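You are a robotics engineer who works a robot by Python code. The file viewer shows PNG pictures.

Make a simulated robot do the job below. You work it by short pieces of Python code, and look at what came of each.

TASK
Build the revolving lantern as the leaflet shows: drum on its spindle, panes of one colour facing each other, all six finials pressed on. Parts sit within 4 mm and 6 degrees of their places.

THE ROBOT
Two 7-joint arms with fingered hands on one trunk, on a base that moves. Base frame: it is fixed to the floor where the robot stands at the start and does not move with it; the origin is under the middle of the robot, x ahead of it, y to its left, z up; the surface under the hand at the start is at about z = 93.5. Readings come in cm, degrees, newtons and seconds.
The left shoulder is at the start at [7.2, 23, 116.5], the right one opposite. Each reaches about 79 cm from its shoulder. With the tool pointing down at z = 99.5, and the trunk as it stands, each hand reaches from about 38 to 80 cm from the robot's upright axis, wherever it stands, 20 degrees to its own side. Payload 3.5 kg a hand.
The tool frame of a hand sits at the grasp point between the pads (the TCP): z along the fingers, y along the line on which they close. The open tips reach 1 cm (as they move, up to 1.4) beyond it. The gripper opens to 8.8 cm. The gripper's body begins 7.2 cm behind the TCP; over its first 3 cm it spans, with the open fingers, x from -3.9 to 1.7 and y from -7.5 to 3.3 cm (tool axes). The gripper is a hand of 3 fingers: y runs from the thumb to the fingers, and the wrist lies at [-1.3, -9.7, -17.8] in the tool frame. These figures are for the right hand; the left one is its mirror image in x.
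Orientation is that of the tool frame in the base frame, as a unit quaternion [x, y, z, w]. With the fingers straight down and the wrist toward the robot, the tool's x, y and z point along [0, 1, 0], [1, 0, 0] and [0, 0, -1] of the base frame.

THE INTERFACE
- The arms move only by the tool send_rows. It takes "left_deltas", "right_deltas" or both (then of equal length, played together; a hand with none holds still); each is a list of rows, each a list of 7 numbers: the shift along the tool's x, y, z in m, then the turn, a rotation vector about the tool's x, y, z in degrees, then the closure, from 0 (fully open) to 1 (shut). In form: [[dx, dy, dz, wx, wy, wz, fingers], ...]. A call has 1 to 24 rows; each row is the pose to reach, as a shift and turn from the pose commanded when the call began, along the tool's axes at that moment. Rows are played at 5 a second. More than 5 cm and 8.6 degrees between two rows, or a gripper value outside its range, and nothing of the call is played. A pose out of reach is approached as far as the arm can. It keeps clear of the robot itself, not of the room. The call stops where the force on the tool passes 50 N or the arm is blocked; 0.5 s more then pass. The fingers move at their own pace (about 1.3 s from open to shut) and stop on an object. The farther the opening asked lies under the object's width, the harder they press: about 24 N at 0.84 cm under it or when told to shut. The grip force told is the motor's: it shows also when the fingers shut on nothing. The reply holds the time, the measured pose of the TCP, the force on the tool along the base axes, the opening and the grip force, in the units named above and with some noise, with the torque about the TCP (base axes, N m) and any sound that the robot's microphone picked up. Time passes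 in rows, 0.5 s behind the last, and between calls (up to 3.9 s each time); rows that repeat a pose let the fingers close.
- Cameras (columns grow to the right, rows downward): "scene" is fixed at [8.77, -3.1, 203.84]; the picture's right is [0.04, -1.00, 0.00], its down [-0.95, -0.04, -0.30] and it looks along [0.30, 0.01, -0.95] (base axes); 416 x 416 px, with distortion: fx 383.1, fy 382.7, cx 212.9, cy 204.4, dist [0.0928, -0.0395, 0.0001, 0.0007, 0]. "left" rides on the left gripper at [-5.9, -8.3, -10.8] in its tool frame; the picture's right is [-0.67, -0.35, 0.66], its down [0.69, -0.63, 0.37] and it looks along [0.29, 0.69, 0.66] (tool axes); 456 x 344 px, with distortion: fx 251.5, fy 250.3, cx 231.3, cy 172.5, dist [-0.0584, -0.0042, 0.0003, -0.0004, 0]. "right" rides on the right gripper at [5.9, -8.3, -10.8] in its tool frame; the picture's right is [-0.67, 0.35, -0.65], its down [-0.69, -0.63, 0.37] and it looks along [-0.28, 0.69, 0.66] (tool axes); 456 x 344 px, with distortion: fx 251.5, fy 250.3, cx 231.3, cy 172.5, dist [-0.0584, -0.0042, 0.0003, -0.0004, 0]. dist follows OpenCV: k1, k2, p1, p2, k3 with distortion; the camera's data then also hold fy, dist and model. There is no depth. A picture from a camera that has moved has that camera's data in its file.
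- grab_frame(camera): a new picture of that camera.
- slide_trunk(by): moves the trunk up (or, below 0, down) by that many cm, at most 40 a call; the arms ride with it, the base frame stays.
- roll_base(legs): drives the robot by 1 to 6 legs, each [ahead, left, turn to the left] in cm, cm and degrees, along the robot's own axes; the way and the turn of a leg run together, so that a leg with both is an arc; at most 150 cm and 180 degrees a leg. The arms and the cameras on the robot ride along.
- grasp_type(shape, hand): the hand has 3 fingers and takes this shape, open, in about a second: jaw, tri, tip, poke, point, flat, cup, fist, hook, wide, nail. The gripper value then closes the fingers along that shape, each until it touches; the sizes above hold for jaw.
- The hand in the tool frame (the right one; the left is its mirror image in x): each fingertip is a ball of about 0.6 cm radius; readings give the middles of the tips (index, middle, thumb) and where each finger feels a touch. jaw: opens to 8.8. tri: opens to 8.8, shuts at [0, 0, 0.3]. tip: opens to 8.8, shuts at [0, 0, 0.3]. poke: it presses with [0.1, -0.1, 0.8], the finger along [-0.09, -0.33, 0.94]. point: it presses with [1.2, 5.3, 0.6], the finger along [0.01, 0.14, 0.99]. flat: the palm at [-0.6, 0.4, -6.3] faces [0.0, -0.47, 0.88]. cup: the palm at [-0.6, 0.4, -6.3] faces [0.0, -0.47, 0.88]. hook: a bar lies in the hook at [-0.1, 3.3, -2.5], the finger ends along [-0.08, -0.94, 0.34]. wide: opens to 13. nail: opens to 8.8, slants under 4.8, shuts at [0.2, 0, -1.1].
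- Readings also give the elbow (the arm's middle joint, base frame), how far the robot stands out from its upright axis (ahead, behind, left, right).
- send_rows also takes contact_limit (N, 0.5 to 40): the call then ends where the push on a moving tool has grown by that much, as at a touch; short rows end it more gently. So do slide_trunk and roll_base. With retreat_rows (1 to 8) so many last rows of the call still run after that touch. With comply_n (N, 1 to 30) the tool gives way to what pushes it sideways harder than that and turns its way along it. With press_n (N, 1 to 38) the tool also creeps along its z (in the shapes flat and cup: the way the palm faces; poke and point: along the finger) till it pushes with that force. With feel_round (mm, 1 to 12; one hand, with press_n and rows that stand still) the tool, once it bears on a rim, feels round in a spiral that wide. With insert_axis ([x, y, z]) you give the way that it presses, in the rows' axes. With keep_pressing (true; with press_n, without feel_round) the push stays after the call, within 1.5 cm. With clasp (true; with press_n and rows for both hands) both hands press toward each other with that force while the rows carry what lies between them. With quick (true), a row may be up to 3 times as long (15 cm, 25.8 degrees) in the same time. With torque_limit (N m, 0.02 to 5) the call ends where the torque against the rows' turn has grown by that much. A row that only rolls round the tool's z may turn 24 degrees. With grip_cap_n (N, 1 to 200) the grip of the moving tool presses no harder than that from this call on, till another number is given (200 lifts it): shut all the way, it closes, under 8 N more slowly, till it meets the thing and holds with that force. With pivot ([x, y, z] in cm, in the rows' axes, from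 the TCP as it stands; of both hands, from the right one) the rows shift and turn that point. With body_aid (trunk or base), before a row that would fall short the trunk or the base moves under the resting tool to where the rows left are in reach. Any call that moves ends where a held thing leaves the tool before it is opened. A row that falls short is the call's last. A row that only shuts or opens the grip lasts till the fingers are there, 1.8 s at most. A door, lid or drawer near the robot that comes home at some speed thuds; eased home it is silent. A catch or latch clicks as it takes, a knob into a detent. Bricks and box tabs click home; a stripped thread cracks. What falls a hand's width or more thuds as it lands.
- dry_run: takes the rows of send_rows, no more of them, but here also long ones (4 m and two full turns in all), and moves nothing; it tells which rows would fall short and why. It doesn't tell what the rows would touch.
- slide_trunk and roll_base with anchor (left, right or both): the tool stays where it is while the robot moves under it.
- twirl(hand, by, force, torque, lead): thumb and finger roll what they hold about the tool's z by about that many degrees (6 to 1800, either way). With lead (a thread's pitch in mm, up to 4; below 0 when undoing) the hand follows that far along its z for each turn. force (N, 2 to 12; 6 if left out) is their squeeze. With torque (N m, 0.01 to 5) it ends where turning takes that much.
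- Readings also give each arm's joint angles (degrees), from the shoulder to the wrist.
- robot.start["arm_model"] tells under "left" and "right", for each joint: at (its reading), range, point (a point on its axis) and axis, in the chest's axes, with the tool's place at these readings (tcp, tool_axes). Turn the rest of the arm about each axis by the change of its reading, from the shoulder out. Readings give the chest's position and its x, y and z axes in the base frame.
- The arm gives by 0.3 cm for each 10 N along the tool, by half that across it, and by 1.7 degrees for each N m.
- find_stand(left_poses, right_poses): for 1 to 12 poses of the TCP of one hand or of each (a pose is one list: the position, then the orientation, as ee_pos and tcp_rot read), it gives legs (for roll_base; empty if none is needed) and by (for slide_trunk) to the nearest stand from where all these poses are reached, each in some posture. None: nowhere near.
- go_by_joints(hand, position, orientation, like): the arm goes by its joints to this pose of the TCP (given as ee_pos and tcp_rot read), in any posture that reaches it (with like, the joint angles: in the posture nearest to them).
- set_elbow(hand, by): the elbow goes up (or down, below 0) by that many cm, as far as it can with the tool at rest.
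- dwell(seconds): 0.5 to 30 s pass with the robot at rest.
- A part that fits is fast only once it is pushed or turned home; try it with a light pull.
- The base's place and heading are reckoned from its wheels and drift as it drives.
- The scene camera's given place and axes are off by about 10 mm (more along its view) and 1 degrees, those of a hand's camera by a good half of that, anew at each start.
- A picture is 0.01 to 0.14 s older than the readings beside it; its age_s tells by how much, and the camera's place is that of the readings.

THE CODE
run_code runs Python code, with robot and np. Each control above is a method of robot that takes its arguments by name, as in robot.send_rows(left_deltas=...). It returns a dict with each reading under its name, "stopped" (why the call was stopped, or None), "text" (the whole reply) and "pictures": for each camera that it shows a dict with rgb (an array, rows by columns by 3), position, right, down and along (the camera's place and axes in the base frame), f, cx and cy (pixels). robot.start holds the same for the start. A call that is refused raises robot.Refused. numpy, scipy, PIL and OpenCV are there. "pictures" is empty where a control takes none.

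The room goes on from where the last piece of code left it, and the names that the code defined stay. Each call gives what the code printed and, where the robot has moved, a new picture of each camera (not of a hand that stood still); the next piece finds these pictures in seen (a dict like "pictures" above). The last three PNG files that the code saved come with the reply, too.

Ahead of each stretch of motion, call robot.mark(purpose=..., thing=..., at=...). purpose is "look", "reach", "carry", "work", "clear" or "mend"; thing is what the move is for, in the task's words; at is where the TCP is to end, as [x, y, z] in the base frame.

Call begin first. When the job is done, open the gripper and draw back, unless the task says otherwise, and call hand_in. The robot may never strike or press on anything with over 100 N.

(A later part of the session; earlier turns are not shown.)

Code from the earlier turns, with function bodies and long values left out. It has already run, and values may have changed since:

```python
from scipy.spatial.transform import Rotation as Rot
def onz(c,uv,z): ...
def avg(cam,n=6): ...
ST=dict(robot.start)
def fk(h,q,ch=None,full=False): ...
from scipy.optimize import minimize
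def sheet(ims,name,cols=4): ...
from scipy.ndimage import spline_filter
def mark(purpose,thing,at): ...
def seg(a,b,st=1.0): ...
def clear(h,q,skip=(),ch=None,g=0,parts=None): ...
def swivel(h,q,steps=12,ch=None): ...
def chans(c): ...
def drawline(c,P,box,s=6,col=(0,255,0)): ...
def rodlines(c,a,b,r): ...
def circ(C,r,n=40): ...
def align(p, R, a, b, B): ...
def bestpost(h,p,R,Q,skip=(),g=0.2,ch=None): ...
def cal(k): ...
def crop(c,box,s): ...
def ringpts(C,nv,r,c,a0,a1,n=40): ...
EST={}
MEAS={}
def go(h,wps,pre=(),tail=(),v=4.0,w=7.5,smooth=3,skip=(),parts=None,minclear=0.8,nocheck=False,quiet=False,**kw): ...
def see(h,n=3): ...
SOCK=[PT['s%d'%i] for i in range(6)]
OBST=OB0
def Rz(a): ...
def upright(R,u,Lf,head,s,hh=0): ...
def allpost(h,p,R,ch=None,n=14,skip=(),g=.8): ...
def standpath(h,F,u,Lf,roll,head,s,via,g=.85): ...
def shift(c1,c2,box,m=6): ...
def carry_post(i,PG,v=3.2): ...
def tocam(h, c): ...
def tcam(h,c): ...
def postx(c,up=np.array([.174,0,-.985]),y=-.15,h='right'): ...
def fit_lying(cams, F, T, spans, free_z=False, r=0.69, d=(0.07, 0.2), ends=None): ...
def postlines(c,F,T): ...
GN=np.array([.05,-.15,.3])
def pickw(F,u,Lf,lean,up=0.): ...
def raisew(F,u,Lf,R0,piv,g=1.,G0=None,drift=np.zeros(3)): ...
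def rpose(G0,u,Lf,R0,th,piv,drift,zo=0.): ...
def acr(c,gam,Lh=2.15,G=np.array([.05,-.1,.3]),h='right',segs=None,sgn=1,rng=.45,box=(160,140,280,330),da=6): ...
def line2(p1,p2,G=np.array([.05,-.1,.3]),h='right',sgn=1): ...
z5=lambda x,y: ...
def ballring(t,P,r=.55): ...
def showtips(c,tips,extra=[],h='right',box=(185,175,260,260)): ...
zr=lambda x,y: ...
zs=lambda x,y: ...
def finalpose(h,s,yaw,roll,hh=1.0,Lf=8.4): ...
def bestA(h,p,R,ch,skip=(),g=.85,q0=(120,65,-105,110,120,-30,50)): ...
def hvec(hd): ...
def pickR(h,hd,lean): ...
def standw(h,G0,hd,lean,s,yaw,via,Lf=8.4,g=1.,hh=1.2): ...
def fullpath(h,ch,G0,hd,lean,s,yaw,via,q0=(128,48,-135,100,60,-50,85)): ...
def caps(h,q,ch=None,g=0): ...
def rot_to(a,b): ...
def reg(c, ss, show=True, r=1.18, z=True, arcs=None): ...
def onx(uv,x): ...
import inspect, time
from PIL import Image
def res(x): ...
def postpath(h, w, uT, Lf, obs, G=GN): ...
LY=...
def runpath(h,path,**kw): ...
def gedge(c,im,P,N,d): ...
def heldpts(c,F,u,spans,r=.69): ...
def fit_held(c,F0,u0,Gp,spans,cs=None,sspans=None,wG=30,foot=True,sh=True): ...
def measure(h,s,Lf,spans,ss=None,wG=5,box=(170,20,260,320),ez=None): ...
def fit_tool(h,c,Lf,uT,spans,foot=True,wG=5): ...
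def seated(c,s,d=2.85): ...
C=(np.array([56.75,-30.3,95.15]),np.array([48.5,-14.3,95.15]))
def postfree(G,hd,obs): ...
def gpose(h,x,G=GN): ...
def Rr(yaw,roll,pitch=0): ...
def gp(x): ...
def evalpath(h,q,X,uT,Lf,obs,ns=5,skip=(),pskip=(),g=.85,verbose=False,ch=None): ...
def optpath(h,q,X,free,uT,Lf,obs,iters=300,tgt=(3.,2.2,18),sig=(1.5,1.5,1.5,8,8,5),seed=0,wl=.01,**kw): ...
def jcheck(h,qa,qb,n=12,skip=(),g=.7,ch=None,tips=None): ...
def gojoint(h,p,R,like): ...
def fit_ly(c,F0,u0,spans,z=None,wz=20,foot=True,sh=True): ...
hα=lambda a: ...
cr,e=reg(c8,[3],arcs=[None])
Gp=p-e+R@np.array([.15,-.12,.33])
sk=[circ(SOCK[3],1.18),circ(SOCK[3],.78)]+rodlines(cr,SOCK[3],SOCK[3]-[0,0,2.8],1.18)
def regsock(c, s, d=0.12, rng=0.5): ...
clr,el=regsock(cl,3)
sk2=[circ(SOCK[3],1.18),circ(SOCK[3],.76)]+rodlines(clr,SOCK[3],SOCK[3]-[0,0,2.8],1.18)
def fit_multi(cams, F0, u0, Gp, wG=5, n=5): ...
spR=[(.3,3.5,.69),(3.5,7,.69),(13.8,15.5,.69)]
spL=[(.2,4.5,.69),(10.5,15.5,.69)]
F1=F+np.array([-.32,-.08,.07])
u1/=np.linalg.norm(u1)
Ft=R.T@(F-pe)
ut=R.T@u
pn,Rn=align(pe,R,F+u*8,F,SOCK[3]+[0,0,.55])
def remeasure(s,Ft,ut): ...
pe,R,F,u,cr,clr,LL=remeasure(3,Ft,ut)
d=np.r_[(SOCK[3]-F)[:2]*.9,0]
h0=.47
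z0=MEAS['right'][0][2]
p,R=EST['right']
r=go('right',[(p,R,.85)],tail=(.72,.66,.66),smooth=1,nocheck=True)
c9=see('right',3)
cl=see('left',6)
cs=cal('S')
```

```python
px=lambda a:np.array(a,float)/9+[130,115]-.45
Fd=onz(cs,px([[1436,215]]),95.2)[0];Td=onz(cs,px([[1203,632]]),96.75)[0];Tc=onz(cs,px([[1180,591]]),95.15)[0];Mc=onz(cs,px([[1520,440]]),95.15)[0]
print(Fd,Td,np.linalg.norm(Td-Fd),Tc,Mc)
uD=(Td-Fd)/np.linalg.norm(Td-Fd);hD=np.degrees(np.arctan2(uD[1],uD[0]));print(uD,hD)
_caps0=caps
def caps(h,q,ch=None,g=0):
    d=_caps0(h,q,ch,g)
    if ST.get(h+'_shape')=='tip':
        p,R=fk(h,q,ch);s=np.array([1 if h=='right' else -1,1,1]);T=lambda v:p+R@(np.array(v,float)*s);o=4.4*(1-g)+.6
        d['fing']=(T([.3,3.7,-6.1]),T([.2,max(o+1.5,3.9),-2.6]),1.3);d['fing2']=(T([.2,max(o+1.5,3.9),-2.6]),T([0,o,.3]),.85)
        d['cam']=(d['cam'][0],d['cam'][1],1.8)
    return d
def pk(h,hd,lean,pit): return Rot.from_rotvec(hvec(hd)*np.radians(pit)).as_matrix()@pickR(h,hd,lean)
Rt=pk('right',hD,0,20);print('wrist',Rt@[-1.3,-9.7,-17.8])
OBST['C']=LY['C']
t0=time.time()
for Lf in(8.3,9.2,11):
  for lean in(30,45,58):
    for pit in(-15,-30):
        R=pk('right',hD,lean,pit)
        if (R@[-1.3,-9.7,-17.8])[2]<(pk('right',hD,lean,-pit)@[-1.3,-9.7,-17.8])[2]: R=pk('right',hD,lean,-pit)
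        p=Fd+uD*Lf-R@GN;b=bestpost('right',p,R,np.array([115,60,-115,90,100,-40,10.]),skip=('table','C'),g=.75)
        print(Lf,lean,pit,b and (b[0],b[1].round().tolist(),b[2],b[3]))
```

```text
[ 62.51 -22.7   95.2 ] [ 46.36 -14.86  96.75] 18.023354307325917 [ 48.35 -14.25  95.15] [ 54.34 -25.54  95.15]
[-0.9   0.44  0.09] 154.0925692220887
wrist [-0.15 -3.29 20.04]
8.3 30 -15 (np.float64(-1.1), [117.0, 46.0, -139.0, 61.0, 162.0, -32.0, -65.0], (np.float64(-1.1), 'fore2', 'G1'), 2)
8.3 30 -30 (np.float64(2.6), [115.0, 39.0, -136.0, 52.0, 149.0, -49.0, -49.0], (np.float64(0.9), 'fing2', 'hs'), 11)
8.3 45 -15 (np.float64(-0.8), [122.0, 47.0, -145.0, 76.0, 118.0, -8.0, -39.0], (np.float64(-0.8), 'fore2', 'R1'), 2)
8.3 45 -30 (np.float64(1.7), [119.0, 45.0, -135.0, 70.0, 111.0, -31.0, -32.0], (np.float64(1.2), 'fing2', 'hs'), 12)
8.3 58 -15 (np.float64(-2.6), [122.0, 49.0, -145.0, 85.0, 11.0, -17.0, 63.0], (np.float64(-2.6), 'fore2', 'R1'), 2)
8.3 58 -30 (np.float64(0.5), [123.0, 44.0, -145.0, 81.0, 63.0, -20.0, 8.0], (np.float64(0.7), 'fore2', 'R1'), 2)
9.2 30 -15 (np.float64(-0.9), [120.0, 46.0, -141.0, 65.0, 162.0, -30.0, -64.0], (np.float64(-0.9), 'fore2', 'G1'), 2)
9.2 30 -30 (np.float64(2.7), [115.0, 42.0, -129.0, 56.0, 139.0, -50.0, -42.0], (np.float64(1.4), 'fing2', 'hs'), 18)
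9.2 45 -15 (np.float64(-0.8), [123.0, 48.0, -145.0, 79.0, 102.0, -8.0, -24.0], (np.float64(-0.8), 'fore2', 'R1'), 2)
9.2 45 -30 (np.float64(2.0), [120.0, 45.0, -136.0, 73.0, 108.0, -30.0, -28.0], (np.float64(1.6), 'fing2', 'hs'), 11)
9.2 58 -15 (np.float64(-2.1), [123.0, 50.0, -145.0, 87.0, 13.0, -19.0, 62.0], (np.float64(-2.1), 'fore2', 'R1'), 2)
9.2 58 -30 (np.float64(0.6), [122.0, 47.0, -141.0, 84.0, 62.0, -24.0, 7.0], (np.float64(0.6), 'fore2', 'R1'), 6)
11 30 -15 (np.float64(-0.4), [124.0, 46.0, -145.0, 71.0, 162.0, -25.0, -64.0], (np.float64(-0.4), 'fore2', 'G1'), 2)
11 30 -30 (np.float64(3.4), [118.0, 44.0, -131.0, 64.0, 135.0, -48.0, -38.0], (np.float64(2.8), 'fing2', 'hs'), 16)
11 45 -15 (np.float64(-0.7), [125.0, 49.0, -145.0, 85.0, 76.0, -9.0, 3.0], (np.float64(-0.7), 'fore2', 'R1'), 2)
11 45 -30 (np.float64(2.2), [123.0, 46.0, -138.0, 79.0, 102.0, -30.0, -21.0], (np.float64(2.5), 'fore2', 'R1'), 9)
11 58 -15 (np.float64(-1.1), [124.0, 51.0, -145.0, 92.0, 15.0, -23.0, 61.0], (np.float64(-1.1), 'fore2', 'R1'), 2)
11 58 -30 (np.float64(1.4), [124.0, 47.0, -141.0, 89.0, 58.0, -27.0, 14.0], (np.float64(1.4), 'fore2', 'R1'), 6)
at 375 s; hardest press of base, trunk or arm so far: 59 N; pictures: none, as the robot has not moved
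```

```python
OBST.pop('C');obs={**OBST,'C':LY['C']}
LfD=9.3;GD=Fd+uD*LfD;q=np.array(ST['right_joint angles']);p,R=EST['right'];G=p+R@GN
xD=[*GD,hD-90,-30,-28];pD,RD=gp(xD);uTD=RD.T@uD;print(GD,uTD,RD[:,2],RD[:,1])
GH=GD-RD[:,2]*2+[0,0,3]
XA=[[*G,68,-88,0],[*(G-R[:,2]*4.5+[0,0,1]),66,-86,0],[33,-3,108,56,-70,0],[40,-12.5,107,52,-45,-5],[48,-16,104,60,-33,-20],[*GH,hD-90,-30,-28],xD]
o,L,qD=evalpath('right',q,XA,None,9,obs,ns=3,skip=('table',),g=.72,verbose=True)
```

```text
[ 54.18 -18.66  96.  ] [ 0.82 -0.04 -0.56] [ 0.27 -0.58 -0.76] [ 0.39  0.79 -0.47]
[ 35.4   9.4 104.9  67.3 -87.3   0. ] (np.float64(1.8), 'thumb2', 'q3') post 9.0 mg 21 e 0.00 dq 1.6 [ 129.   24. -119.  123.   53. -114.   91.]
[ 34.   10.  105.3  66.7 -86.7   0. ] (np.float64(2.9), 'fing2', 'q3') post 9.0 mg 19 e 0.00 dq 2.1 [ 129.   23. -116.  125.   57. -117.   92.]
[ 32.6  10.6 105.7  66.  -86.    0. ] (np.float64(4.2), 'fing2', 'q3') post 9.0 mg 18 e 0.00 dq 2.2 [ 130.   22. -114.  126.   62. -120.   94.]
[ 32.7   6.1 106.5  62.7 -80.7   0. ] (np.float64(2.6), 'fing2', 'q3') post 9.0 mg 12 e 0.01 dq 1.4 [ 131.   31. -114.  132.   62. -116.   93.]
[ 32.9   1.5 107.2  59.3 -75.3   0. ] (np.float64(3.7), 'fing', 'q3') post 9.0 mg 7 e 0.01 dq 1.5 [ 133.   41. -115.  137.   61. -109.   90.]
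[ 33.  -3. 108.  56. -70.   0.] (np.float64(5.7), 'fing', 'drum') post 9.0 mg 3 e 0.01 dq 1.7 [ 134.   52. -116.  141.   59. -101.   85.]
[ 35.3  -6.2 107.7  54.7 -61.7  -1.7] (np.float64(3.9), 'fing', 'drum') post 9.0 mg 7 e 0.00 dq 3.2 [ 134.   62. -117.  137.   57.  -82.   71.]
[ 37.7  -9.3 107.3  53.3 -53.3  -3.3] (np.float64(3.7), 'fing', 'drum') post 9.0 mg 14 e 0.00 dq 2.8 [ 134.   69. -119.  130.   60.  -67.   57.]
[ 40.  -12.5 107.   52.  -45.   -5. ] (np.float64(4.9), 'fing', 'drum') post 9.0 mg 23 e 0.00 dq 2.8 [ 135.   72. -121.  121.   69.  -54.   41.]
[ 42.7 -13.7 106.   54.7 -41.  -10. ] (np.float64(4.6), 'fing', 'drum') post 9.0 mg 23 e 0.00 dq 4.2 [ 134.   69. -124.  111.   82.  -46.   22.]
[ 45.3 -14.8 105.   57.3 -37.  -15. ] (np.float64(4.9), 'fing', 'drum') post 9.0 mg 23 e 0.00 dq 4.6 [ 132.   65. -124.  100.   99.  -44.    2.]
[ 48. -16. 104.  60. -33. -20.] (np.float64(5.0), 'cam', 'R1') post 9.0 mg 26 e 0.00 dq 3.9 [ 127.   60. -121.   87.  115.  -49.  -15.]
[ 49.9 -16.5 102.8  61.4 -32.  -22.7] (np.float64(4.8), 'cam', 'R1') post 9.0 mg 27 e 0.00 dq 2.4 [ 123.   56. -120.   79.  120.  -52.  -22.]
[ 51.8 -17.  101.7  62.7 -31.  -25.3] (np.float64(4.8), 'thumb', 'Y1') post 9.0 mg 30 e 0.00 dq 2.7 [ 119.   53. -117.   70.  125.  -55.  -28.]
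[ 53.6 -17.5 100.5  64.1 -30.  -28. ] (np.float64(2.7), 'fing2', 'hs') post 9.0 mg 32 e 0.01 dq 3.1 [ 115.   48. -115.   60.  129.  -60.  -34.]
[ 53.8 -17.9  99.   64.1 -30.  -28. ] (np.float64(1.5), 'fing2', 'hs') post 9.0 mg 32 e 0.00 dq 0.8 [ 113.   48. -115.   60.  128.  -58.  -35.]
[ 54.  -18.3  97.5  64.1 -30.  -28. ] (np.float64(1.1), 'fing2', 'hs') post 9.0 mg 31 e 0.00 dq 0.8 [ 111.   47. -116.   59.  127.  -56.  -35.]
[ 54.2 -18.7  96.   64.1 -30.  -28. ] (np.float64(1.4), 'fing2', 'hs') post 9.0 mg 31 e 0.00 dq 0.8 [ 110.   47. -116.   58.  127.  -54.  -36.]
at 375 s; hardest press of base, trunk or arm so far: 59 N; pictures: none, as the robot has not moved
```

```python
from scipy.optimize import brentq
yD=brentq(lambda y:Rr(y,-30,-28)[:,1]@uD,50,75);xD=[*GD,yD,-30,-28];pD,RD=gp(xD);uTD=RD.T@uD;print(yD,uTD)
XD=[xD,[53.5,-18,100,yD,-29,-27],[50,-16.5,104,52,-15,-15],[44,-14,107.5,28,15,-3],[38.5,-9.5,109.5,3,42,0],[36,-4.5,109.7,-8,53,0],[35.95,-1.2,109.6,-10,55.5,0],[35.95,-1.2,105.5,-10,55.5,0]]
o,L,qe=evalpath('right',qD,XD,uTD,LfD,obs,ns=3,skip=('table','s4'),pskip=('s4',),g=.85,verbose=True);print(L)
```

```text
66.72318632203041 [ 0.81 -0.   -0.58]
[ 54.  -18.4  97.3  66.7 -29.7 -27.7] (np.float64(1.4), 'fing2', 'hs') post 1.8 mg 33 e 0.00 dq 1.3 [ 111.   48. -114.   60.  128.  -56.  -39.]
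[ 53.7 -18.2  98.7  66.7 -29.3 -27.3] (np.float64(1.9), 'fing2', 'hs') post 2.1 mg 33 e 0.02 dq 0.8 [ 112.   49. -114.   60.  129.  -57.  -38.]
[ 53.5 -18.  100.   66.7 -29.  -27. ] (np.float64(2.8), 'fing2', 'hs') post 2.9 mg 33 e 0.02 dq 0.8 [ 113.   50. -114.   61.  130.  -59.  -38.]
[ 52.3 -17.5 101.3  61.8 -24.3 -23. ] (np.float64(3.7), 'wrist', 'Y1') post 3.9 mg 29 e 0.00 dq 1.9 [ 115.   51. -114.   61.  135.  -61.  -31.]
[ 51.2 -17.  102.7  56.9 -19.7 -19. ] (np.float64(4.1), 'wrist', 'Y1') post 4.9 mg 26 e 0.00 dq 1.8 [ 117.   53. -114.   63.  138.  -63.  -25.]
[ 50.  -16.5 104.   52.  -15.  -15. ] (np.float64(4.3), 'body', 'Y1') post 4.7 mg 22 e 0.00 dq 1.8 [ 118.   55. -114.   65.  142.  -63.  -18.]
[ 48.  -15.7 105.2  44.   -5.  -11. ] (np.float64(4.1), 'body', 'Y1') post 2.9 mg 16 e 0.00 dq 1.6 [ 120.   58. -114.   67.  148.  -64.   -8.]
[ 46.  -14.8 106.3  36.    5.   -7. ] (np.float64(3.5), 'body', 'G1') post 2.1 mg 12 e 0.01 dq 1.4 [ 121.   64. -115.   73.  152.  -61.    0.]
[ 44.  -14.  107.5  28.   15.   -3. ] (np.float64(2.4), 'body', 'G1') post 4.7 mg 10 e 0.00 dq 1.3 [ 123.   70. -116.   81.  154.  -54.    8.]
[ 42.2 -12.5 108.2  19.7  24.   -2. ] (np.float64(2.6), 'body', 'G1') post 5.4 mg 11 e 0.01 dq 1.6 [ 126.   74. -118.   89.  153.  -46.   17.]
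[ 40.3 -11.  108.8  11.3  33.   -1. ] (np.float64(2.4), 'wrist', 'R1') post 5.5 mg 14 e 0.01 dq 2.0 [ 129.   79. -122.   99.  150.  -35.   26.]
[ 38.5  -9.5 109.5   3.   42.    0. ] (np.float64(2.0), 'wrist', 'R1') post 5.4 mg 18 e 0.00 dq 2.6 [ 135.   83. -129.  109.  143.  -21.   36.]
[ 37.7  -7.8 109.6  -0.7  45.7   0. ] (np.float64(2.8), 'wrist', 'R1') post 5.2 mg 10 e 0.02 dq 3.6 [ 141.   81. -137.  114.  138.  -11.   42.]
[ 36.8  -6.2 109.6  -4.3  49.3   0. ] (np.float64(4.0), 'wrist', 'R1') post 4.4 mg 2 e 0.16 dq 4.3 [ 147.   77. -145.  118.  128.   -0.   54.]
[ 36.   -4.5 109.7  -8.   53.    0. ] (np.float64(4.8), 'fing2', 'drum') post 3.9 mg 2 e 0.36 dq 13.0 [ 147.   76. -145.  123.  162.   10.   19.]
[ 36.   -3.4 109.7  -8.7  53.8   0. ] (np.float64(4.2), 'fing2', 'drum') post 3.7 mg 2 e 0.23 dq 2.2 [ 147.   74. -145.  124.  162.   14.   20.]
[ 36.   -2.3 109.6  -9.3  54.7   0. ] (np.float64(3.6), 'fing2', 'drum') post 3.7 mg 2 e 0.10 dq 2.2 [ 148.   72. -145.  125.  162.   17.   21.]
[ 36.   -1.2 109.6 -10.   55.5   0. ] (np.float64(3.0), 'fing2', 'drum') post 3.9 mg 2 e 0.00 dq 2.1 [ 148.   69. -145.  126.  162.   20.   22.]
[ 36.   -1.2 108.2 -10.   55.5   0. ] (np.float64(2.8), 'fing2', 'drum') post 2.7 mg 3 e 0.00 dq 1.5 [ 145.   69. -144.  126.  160.   22.   21.]
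[ 36.   -1.2 106.9 -10.   55.5   0. ] (np.float64(2.5), 'fing', 'drum') post 1.6 mg 4 e 0.00 dq 1.5 [ 142.   69. -143.  126.  158.   25.   21.]
[ 36.   -1.2 105.5 -10.   55.5   0. ] (np.float64(2.7), 'fing', 'drum') post 1.0 mg 5 e 0.00 dq 1.5 [ 139.   68. -142.  126.  156.   27.   20.]
70.23805337202351
at 375 s; hardest press of base, trunk or arm so far: 59 N; pictures: none, as the robot has not moved
```

```python
XD1=[xD,[53.5,-18,100,yD,-29,-27],[50,-16,104,52,-17,-15],[42,-12.5,107.5,28,12,-3]]
o,L,qm=evalpath('right',qD,XD1,uTD,LfD,obs,ns=3,skip=('table','s4'),pskip=('s4',),g=.85);print(o.min(0),L,qm.round())
XD2=[XD1[-1],[38,-9,109.7,5,40,0],[36,-4.5,109.7,-5,51,0],[35.95,-1.2,109.6,-7,54.5,0],[35.95,-1.2,105.5,-7,54.5,0]]
for a in swivel('right',qm,10):
    o,L,qe=evalpath('right',a,XD2,uTD,LfD,obs,ns=3,skip=('table','s4'),pskip=('s4',),g=.85)
    print(a.round(),fk('right',a,full=True)[2][3].round(),clear('right',a,g=.85)[0],o.min(0)[:3].round(1),o.max(0)[3:].round(1),qe.round())
```

```text
[ 1.4   1.77 17.29  0.    0.78] 34.04219633371008 [ 128.   71. -119.   90.  147.  -49.   13.]
[ 138.   66. -136.   89.  162.  -43.   -0.] [ 11. -31. 134.] 4.1 [2.3 1.  2. ] [0.2 3.6] [ 137.   70. -139.  125.  156.   22.   19.]
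[ 138.   66. -136.   89.  162.  -43.   -0.] [ 11. -31. 134.] 4.1 [2.3 1.  2. ] [0.2 3.6] [ 137.   70. -139.  125.  156.   22.   19.]
[ 138.   66. -136.   89.  162.  -43.   -0.] [ 11. -31. 134.] 4.1 [2.3 1.  2. ] [0.2 3.6] [ 137.   70. -139.  125.  156.   22.   19.]
[ 138.   66. -136.   89.  162.  -43.   -0.] [ 11. -31. 134.] 4.1 [2.3 1.  2. ] [0.2 3.6] [ 137.   70. -139.  125.  156.   22.   19.]
[ 138.   66. -136.   89.  162.  -43.   -0.] [ 11. -31. 134.] 4.1 [2.3 1.  2. ] [0.2 3.6] [ 137.   70. -139.  125.  156.   22.   19.]
[ 138.   66. -136.   89.  162.  -43.   -0.] [ 11. -31. 134.] 4.1 [2.3 1.  2. ] [0.2 3.6] [ 137.   70. -139.  125.  156.   22.   19.]
[ 138.   66. -136.   89.  162.  -43.   -0.] [ 11. -31. 134.] 4.1 [2.3 1.  2. ] [0.2 3.6] [ 137.   70. -139.  125.  156.   22.   19.]
[ 138.   66. -136.   89.  162.  -43.   -0.] [ 11. -31. 134.] 4.1 [2.3 1.  2. ] [0.2 3.6] [ 137.   70. -139.  125.  156.   22.   19.]
[ 137.   67. -134.   89.  159.  -44.    3.] [ 11. -31. 133.] 4.1 [2.3 1.  2. ] [0.2 3.6] [ 137.   70. -139.  125.  156.   22.   19.]
[ 133.   69. -127.   89.  152.  -46.    8.] [ 11. -32. 132.] 4.1 [2.3 1.  2. ] [0.2 6.1] [ 137.   70. -139.  125.  156.   22.   19.]
[ 128.   71. -119.   90.  147.  -49.   13.] [ 11. -33. 131.] 4.1 [2.3 1.  2. ] [ 0.2 12.1] [ 137.   70. -139.  125.  156.   22.   19.]
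[ 123.   73. -112.   90.  142.  -52.   18.] [ 11. -34. 129.] 4.1 [2.3 1.  2. ] [ 0.2 19.4] [ 137.   70. -139.  125.  156.   22.   19.]
[ 118.   74. -104.   90.  138.  -56.   22.] [ 12. -35. 128.] 4.1 [ 2.3  1.  18.2] [ 0. 16.] [ 107.   81. -101.  126.   40.  -25.  148.]
[112.  74. -95.  90. 134. -60.  25.] [ 12. -35. 126.] 4.1 [ 2.3  1.  18.2] [ 0.  11.2] [102.  81. -94. 126.  45. -27. 143.]
[106.  74. -87.  90. 131. -64.  28.] [ 12. -36. 125.] 4.1 [ 2.3  1.  18.2] [0.  9.2] [ 95.  81. -87. 126.  50. -30. 137.]
[100.  74. -78.  90. 128. -68.  32.] [ 13. -36. 123.] 4.1 [ 2.3  1.  18.2] [0. 8.] [ 89.  81. -78. 126.  54. -32. 132.]
[ 95.  73. -69.  90. 126. -72.  34.] [ 13. -36. 121.] 4.1 [ 2.3  1.  18.4] [0.  7.1] [ 81.  79. -69. 126.  59. -36. 128.]
[ 89.  71. -61.  90. 123. -77.  37.] [ 13. -37. 119.] 4.1 [ 2.3  1.  18.6] [0.  6.3] [ 74.  78. -60. 125.  63. -40. 124.]
[ 84.  69. -52.  89. 121. -83.  40.] [ 14. -36. 118.] 4.1 [ 2.3  1.  18.9] [0.  5.6] [ 67.  75. -51. 125.  66. -45. 120.]
[ 79.  66. -44.  89. 119. -88.  42.] [ 14. -36. 116.] 4.1 [ 2.3  1.  19.2] [0. 5.] [ 59.  70. -41. 125.  70. -52. 116.]
[ 75.  62. -36.  89. 117. -95.  45.] [ 15. -35. 114.] 4.1 [ 2.3  1.  19.6] [0.  4.3] [ 53.  64. -32. 124.  73. -59. 112.]
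at 375 s; hardest press of base, trunk or arm so far: 59 N; pictures: none, as the robot has not moved
```

```python
p,R=EST['right'];G=p+R@GN;GH=GD+uD*1.0+[-.2,-.2,3.8]
XA=[[*(G-R[:,2]*4.2+[0,0,1]),66,-86,0],[33.6,0,107.5,57,-72,0],[40,-12.5,107,52,-45,-5],[48,-16,104,61,-33,-20],[*GH,yD,-30,-28]]
mark('reach','post',pD)
r=go('right',[gp(XA[0])+(.66,2.)]+[gp(x)+(.7,) for x in XA[1:-1]]+[gp(XA[-1])+(.72,2.)],v=3.2,w=7,skip=('table',),minclear=1.2)
cD0=c=see('right',4);print(r['right_joint angles'])
sheet([drawline(c,postlines(c,Fd,Td)+postlines(c,*C)+[circ(np.array([57.7,-16.4,96.9]),1.)],(0,0,456,344),3)],'a.png',1)
```

```text
plan 19 rows, clear (np.float64(1.4), 'thumb2', 'q3') margin 8 dq 20
 t 379.0 stop: - | at [ 53.12 -18.01  99.76] err [ 0.03  0.13 -0.3 ] F [0.5, 0.5, -0.1] open 2.55 gf 0.0 touch None
[113.3, 51.7, -111.8, 64.7, 125.6, -59.6, -34.8]
at 379 s; hardest press of base, trunk or arm so far: 59 N; pictures: scene, right, a.png
```

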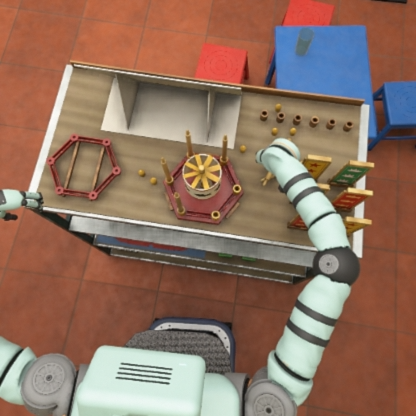

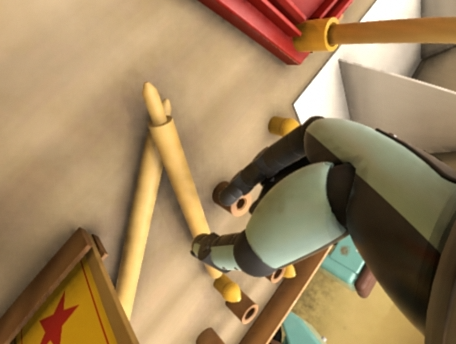

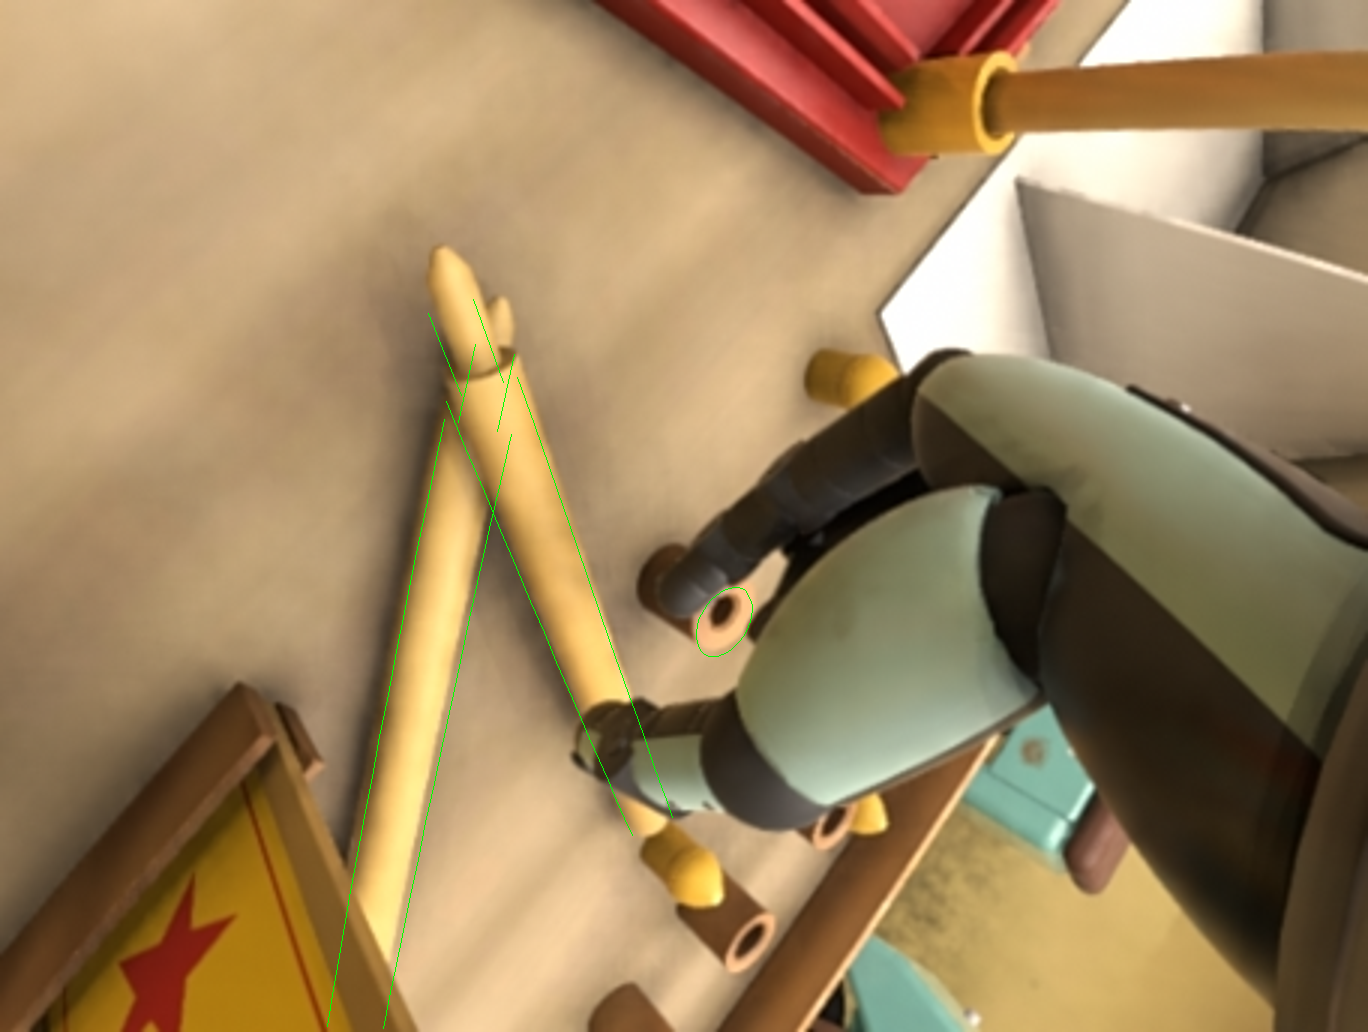

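```python
def fit_head(cams,S0,u0,spans,zfoot=None,wz=30,n=5):
    # S0: centre of the shoulder; u0 foot->tip; spans measured from the foot (shoulder at 15.85)
    ims=[chans(c) for c in cams];e1=np.cross(u0,np.eye(3)[np.argmin(np.abs(u0))]);e1/=np.linalg.norm(e1);e2=np.cross(u0,e1)
    def FU(x):
        u=u0+e1*x[3]/16+e2*x[4]/16;u/=np.linalg.norm(u);return S0+x[:3]-u*15.85,u
    def parts(x,k):
        c=cams[k];F,u=FU(x);o=heldpts(c,F,u,spans[k]);P,N=ringpts(F+u*15.85,u,.69,c,-70,70,16)
        v=P-c['position'];v/=np.linalg.norm(v,axis=1)[:,None];N=N-u;N=N-v*np.sum(N*v,1)[:,None];N/=np.linalg.norm(N,axis=1)[:,None];return o+[(P,N)]
    def f(x,d):
        F,u=FU(x);s=sum(gedge(cams[k],ims[k],P,N,d*np.linalg.norm(P[8]-cams[k]['position'])/15).mean() for k in range(len(cams)) for P,N in parts(x,k))
        return -s+(wz*(F[2]-zfoot)**2 if zfoot else 0)
    best=None;rng=np.random.default_rng(0)
    for i in range(n):
        x=rng.normal(0,.12,5)*(i>0)
        for d in (.15,.07):
            s=minimize(f,x,args=(d,),method='Nelder-Mead',options=dict(initial_simplex=np.r_[[x],x+np.eye(5)*d],xatol=4e-3,fatol=2e-3,maxfev=450));x=s.x
        if best is None or s.fun<best.fun: best=s
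    F,u=FU(best.x);return F,u,-best.fun,[[P for P,N in parts(best.x,k)] for k in range(len(cams))]
S0=onz(c,np.array([[481,368]])/3-1/3,96.45)[0];F0=onz(c,np.array([[652,820]])/3-1/3,95.03)[0];print(S0,F0,np.linalg.norm(S0-F0))
spD=[(7.3,12.5,.69),(12.5,15.6,.69),(16.4,17.3,.4)]
F,u,s,LL=fit_head([c],S0,(S0-F0)/np.linalg.norm(S0-F0),[spD],zfoot=95.03);print(F,u,F+u*15.85,s)
sheet([drawline(c,LL[0]+[circ(F,.1)],(110,60,270,300),5)],'a.png',1)
```

```text
[ 48.17 -15.55  96.45] [ 62.52 -22.57  95.03] 16.03660422477596
[ 62.47 -22.62  95.04] [-0.89  0.46  0.05] [ 48.39 -15.39  95.88] 43.3736842626073
at 379 s; hardest press of base, trunk or arm so far: 59 N; pictures: a.png
```

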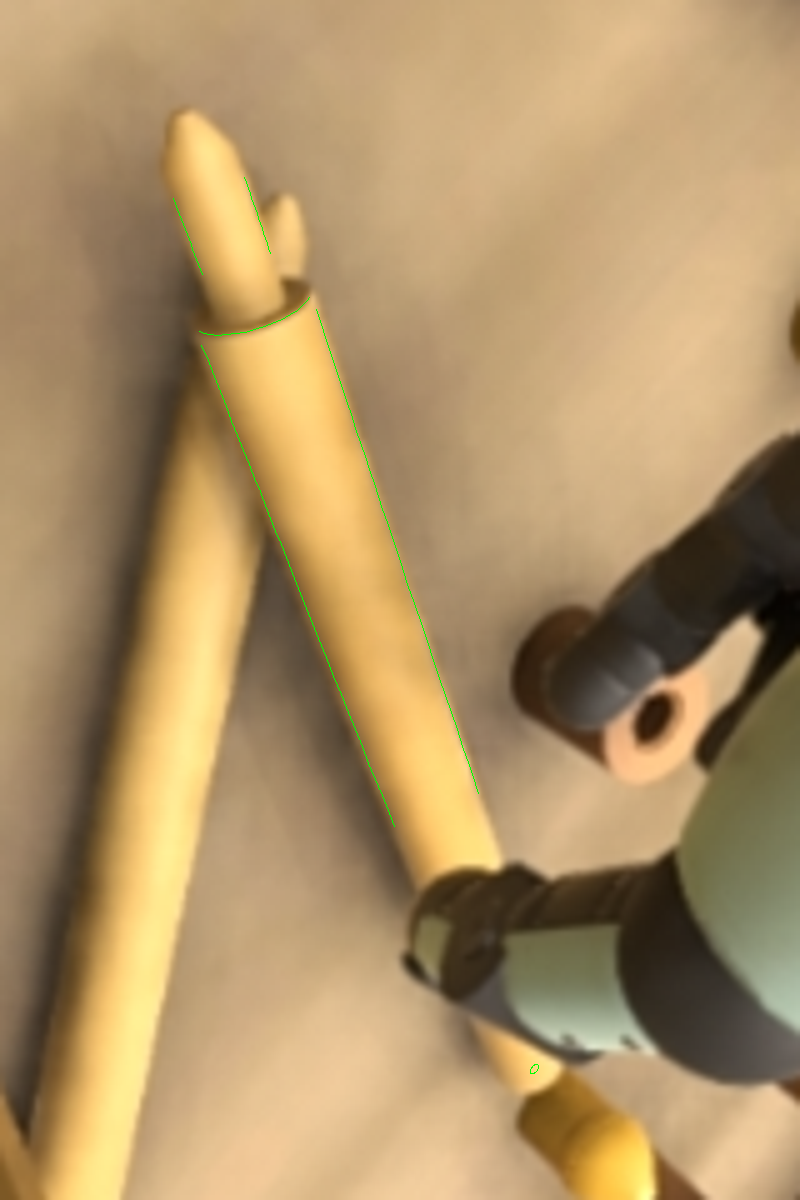

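```python
def onray(c,P,z): v=P-c['position'];return c['position']+v*(z-c['position'][2])/v[2]
Sd=onray(c,F+u*15.85,96.45);M=onray(c,F+u*8,95.75);uD=(Sd-M)/np.linalg.norm(Sd-M);Fd=Sd-uD*15.85;print(Fd,Sd,uD)
GD=Fd+uD*LfD;yD=brentq(lambda y:Rr(y,-30,-26)[:,1]@uD,50,75);xD=[*GD,yD,-30,-26];pD,RD=gp(xD);uTD=RD.T@uD;mD=np.cross(RD[:,1],uD);mD*=np.sign(mD@RD[:,2]);print(GD,yD,uTD,mD)
EST['right']=MEAS['right']
r=go('right',[(pD-mD*1.8+uD*.4,RD,.73,1.),(pD,RD,.74,.45)],smooth=1,skip=('table','hs'),minclear=.8,contact_limit=1.5)
cD1=c=see('right',4);p,R=MEAS['right'];print(p-pD,r['right_fingertips'])
F,u,s,LL=fit_head([cD0,cD1],Sd,uD,[spD,[(11,13.5,.69),(13.5,15.6,.69),(16.4,17.3,.4)]],zfoot=95.03);print(F,u,F+u*15.85,F+u*LfD-GD)
sheet([drawline(c,postlines(c,Fd+uD*.1,Fd+uD*18)+[circ(p+R@GN,.05)],(130,20,290,300),4),drawline(c,LL[1],(130,20,290,300),4)],'a.png',2)
```

```text
[ 62.27 -22.51  95.03] [ 48.13 -15.49  96.45] [-0.89  0.44  0.09]
[ 53.97 -18.39  95.86] 66.12908036157161 [ 0.81  0.   -0.58] [-0.27 -0.36 -0.89]
plan 7 rows, clear (np.float64(0.9), 'fore2', 'R1') margin 36 dq 2
 t 381.3 stop: - | at [ 54.12 -18.28  96.1 ] err [ 0.14 -0.16  0.04] F [0.2, 0.6, 0.4] open 2.37 gf 0.1 touch None
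[ 0.14 -0.16  0.04] [[0.08, 1.77, 0.24], [-0.71, -0.39, -3.95], [-0.05, -1.81, 0.3]]
[ 62.23 -22.49  95.05] [-0.89  0.44  0.09] [ 48.08 -15.48  96.45] [-0.05  0.02  0.01]
at 381 s; hardest press of base, trunk or arm so far: 59 N; pictures: scene, right, a.png
```

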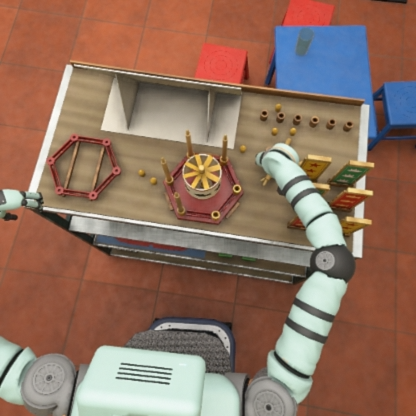

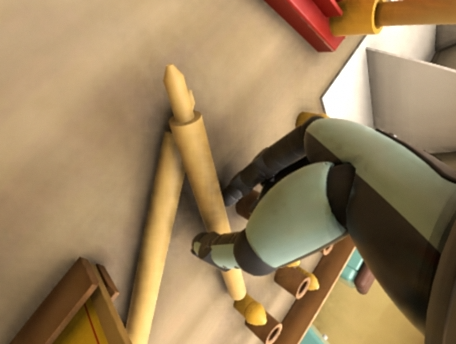

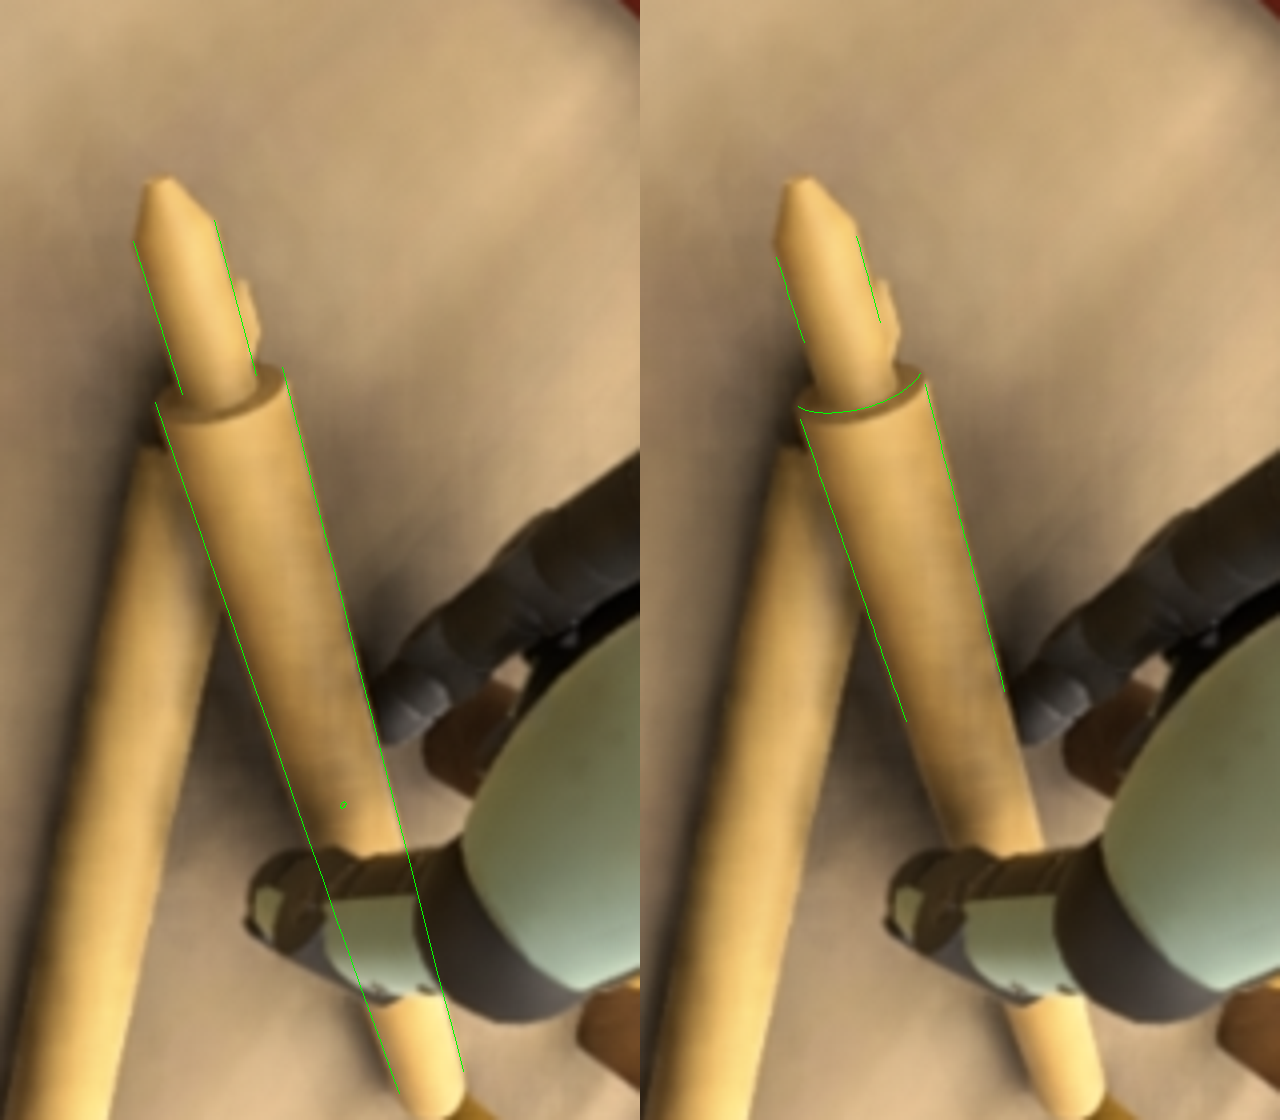

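```python
EST['right']=(p,R);p1=p+mD*.1
r=go('right',[(p1,R,.78)],tail=(.84,.9,1.,1.,1.,1.,1.),v=.25,smooth=1,nocheck=True,grip_cap_n=4)
cD2=c=see('right',4);print(r['right_fingertips'],r.get('right_mean force'))
def seat_e(c,uT,Lf,spans,h='right',fix_y=None):
    t=tcam(h,c);Gt=np.array([.05,-.1,.3]);F,u,s,LL=fit_head([t],Gt+uT*(15.85-Lf),uT,[spans]);s_=(Gt-F)@u;Q=F+u*s_
    # slide along the view ray to the pinch's own y
    f=np.array(ST[h+'_fingertips']);fm=(f[0]+f[2])/2;v=Q-t['position'];Q2=Q+v*(fm[1]-Q[1])/v[1];m=np.cross([0,1.,0],u);m*=np.sign(m[2])
    print('axis at',Q.round(2),'u',u.round(3),'Lf',round(s_,2),'| at pinch y: e',round((Q2-fm)@m,2),'raw e',round((Q-fm)@m,2));return F,u,drawline(t,LL[0],(130,20,290,300),4)
spH=[(11,13.5,.69),(13.5,15.6,.69),(16.4,17.3,.4)]
_,_,im=seat_e(c,uTD,LfD,spH)
sheet([im],'a.png',1)
```

```text
t 383.5 stop: - | at [ 54.12 -18.39  95.97] err [ 0.03 -0.08 -0.04] F [-0.7, 1.0, 0.5] open 1.6 gf 4.2 touch [[0.03, 0.68, 0.22], None, [-0.04, -0.7, 0.12]]
[[0.1, 1.13, 0.28], [-0.71, -0.22, -4.71], [0.0, -1.17, 0.2]] [-0.05, 0.18, 0.11]
axis at [-0.1   0.35  0.24] u [ 0.87  0.23 -0.45] Lf 9.93 | at pinch y: e -0.38 raw e -0.07
at 384 s; hardest press of base, trunk or arm so far: 59 N; pictures: scene, right, a.png
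```

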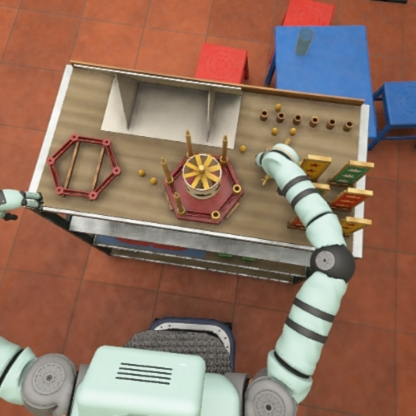

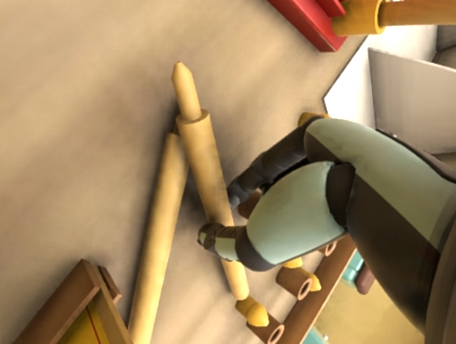

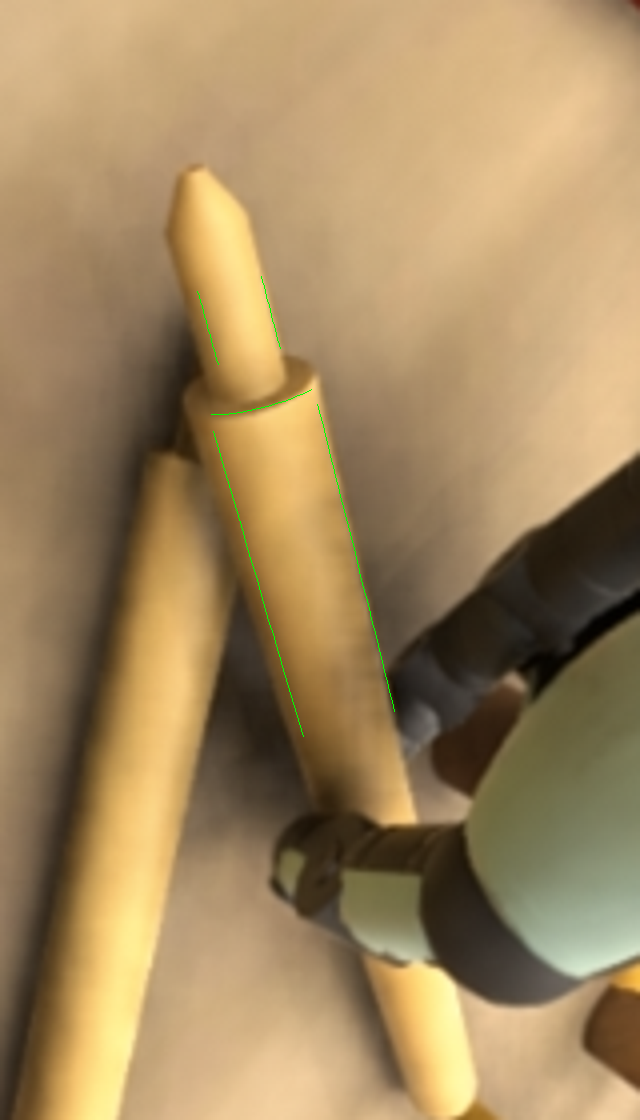

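```python
def chroma(c):
    x=np.log(c['rgb'].astype(float)+12);return [spline_filter((x[...,0]-x[...,2])*90),spline_filter((x[...,1]-x[...,2])*40),spline_filter(x.mean(2)*18)]
_chans=chans
chans=chroma
for cc in(cD1,cD2): F_,u_,im=seat_e(cc,uTD,LfD,spH)
F_,u_,im2=seat_e(cD2,uTD,LfD,spH+[(.5,4,.69)])
x=chroma(cD2)[0];sheet([im,im2,Image.fromarray(np.clip(x*2,0,255).astype(np.uint8)).convert('RGB').crop((130,20,290,300)).resize((640,1120),Image.BICUBIC)],'a.png',3)
chans=_chans
```

```text
axis at [-0.09 -0.46  0.13] u [ 0.8  -0.02 -0.6 ] Lf 8.83 | at pinch y: e 0.13 raw e -0.17
axis at [-0.36 -0.57 -0.29] u [ 0.82  0.01 -0.58] Lf 8.86 | at pinch y: e -0.3 raw e -0.68
axis at [0.28 0.57 0.42] u [ 0.73 -0.14 -0.67] Lf 8.81 | at pinch y: e -0.03 raw e 0.28
at 384 s; hardest press of base, trunk or arm so far: 59 N; pictures: a.png
```

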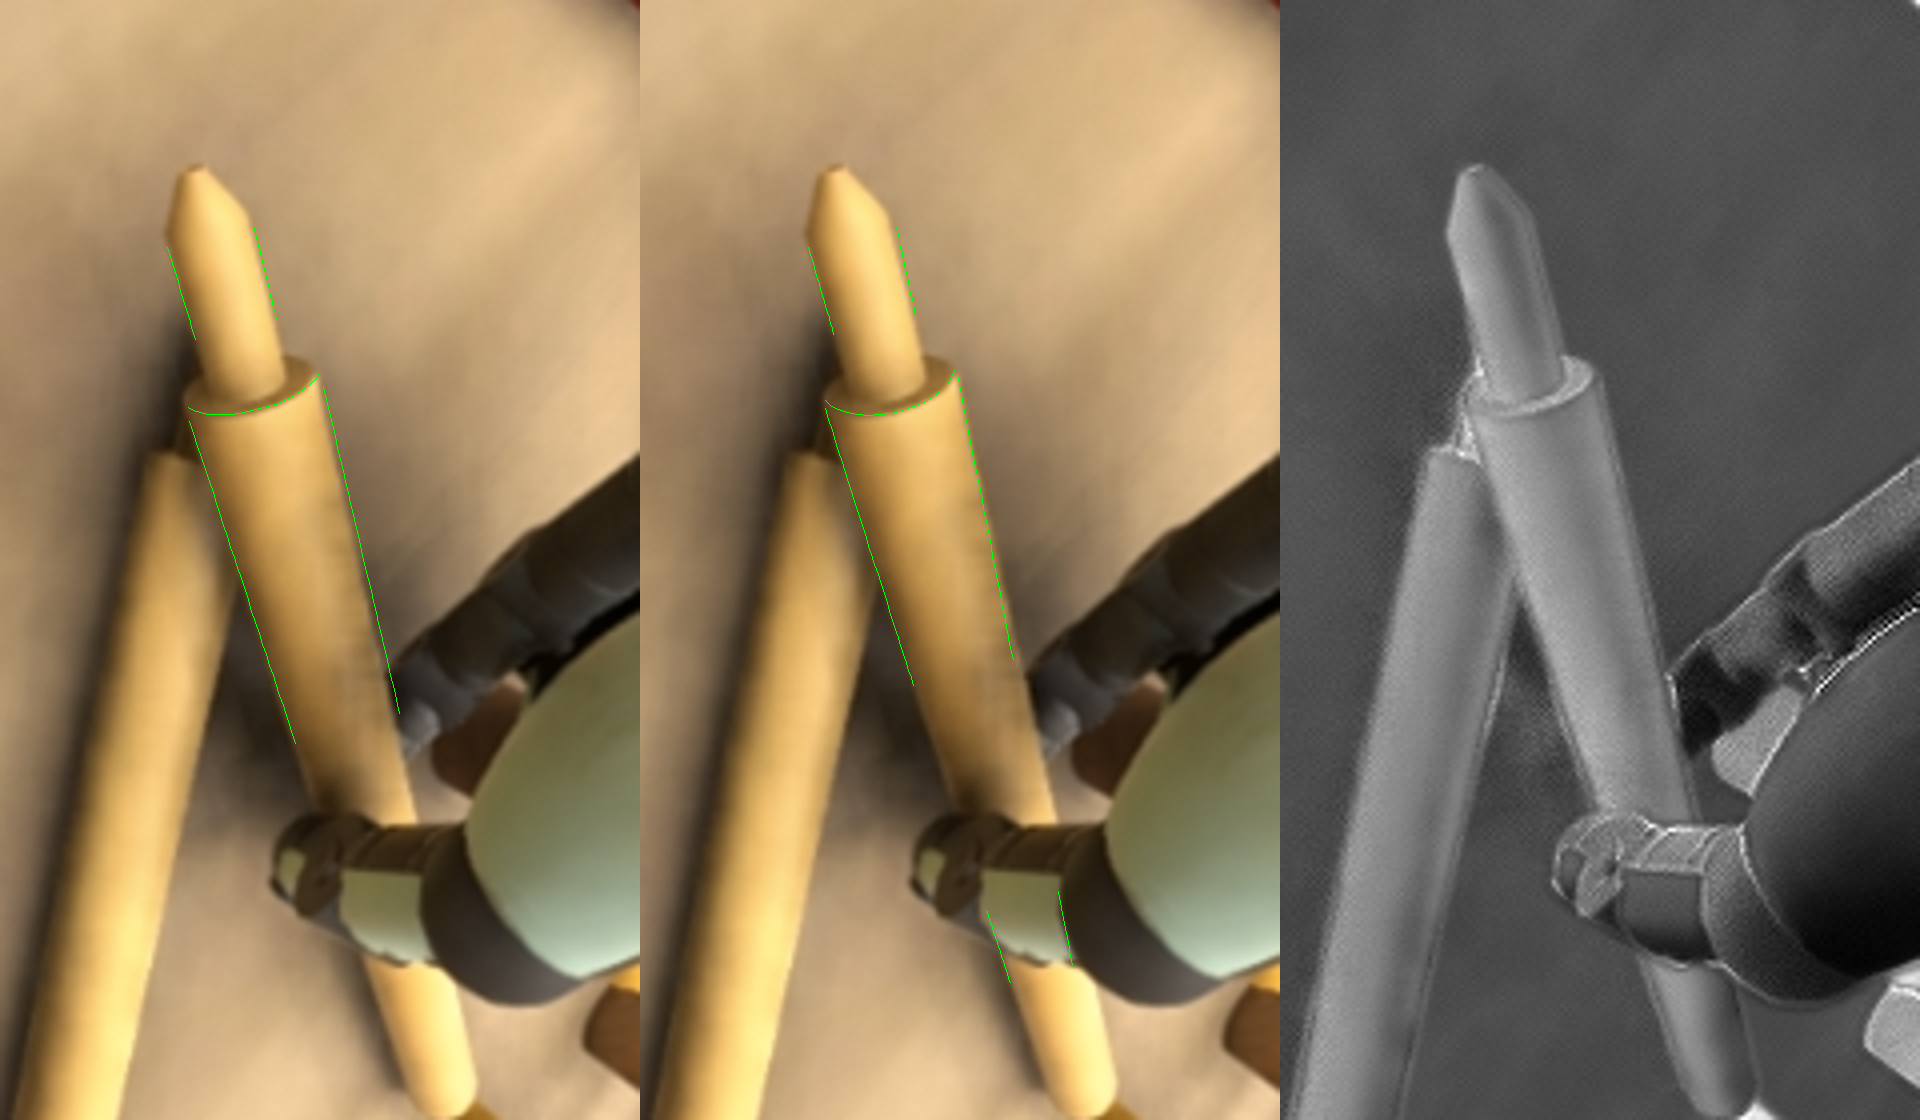

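```python
p,R=MEAS['right'];EST['right']=(p,R);p1=p-mD*.19
r=go('right',[(p,R,.8),(p1,R,.8)],tail=(.8,.88,1.,1.,1.,1.,1.),v=.12,smooth=1,nocheck=True,grip_cap_n=4)
cD3=c=see('right',4);print(r['right_fingertips'],r.get('right_mean force'),MEAS['right'][0]-p,(MEAS['right'][0]-p)@mD)
t=tcam('right',c);f=np.array(r['right_fingertips']);fm=(f[0]+f[2])/2
sheet([crop(cD2,(130,20,290,300),4),drawline(t,rodlines(t,fm-uTD*9,fm+uTD*6.3,.69),(130,20,290,300),4)],'a.png',2)
```

```text
t 385.5 stop: - | at [ 54.01 -18.29  96.13] err [-0.17  0.03 -0.01] F [0.0, 0.0, -0.3] open 1.25 gf 4.2 touch [[-0.04, 0.72, 0.26], None, [0.0, -0.76, 0.24]]
[[0.1, 1.13, 0.28], [-0.77, -0.26, -4.62], [0.0, -1.17, 0.2]] [0.09, -0.03, -0.07] [-0.12  0.1   0.16] -0.1467294771038184
at 386 s; hardest press of base, trunk or arm so far: 59 N; pictures: scene, right, a.png
```

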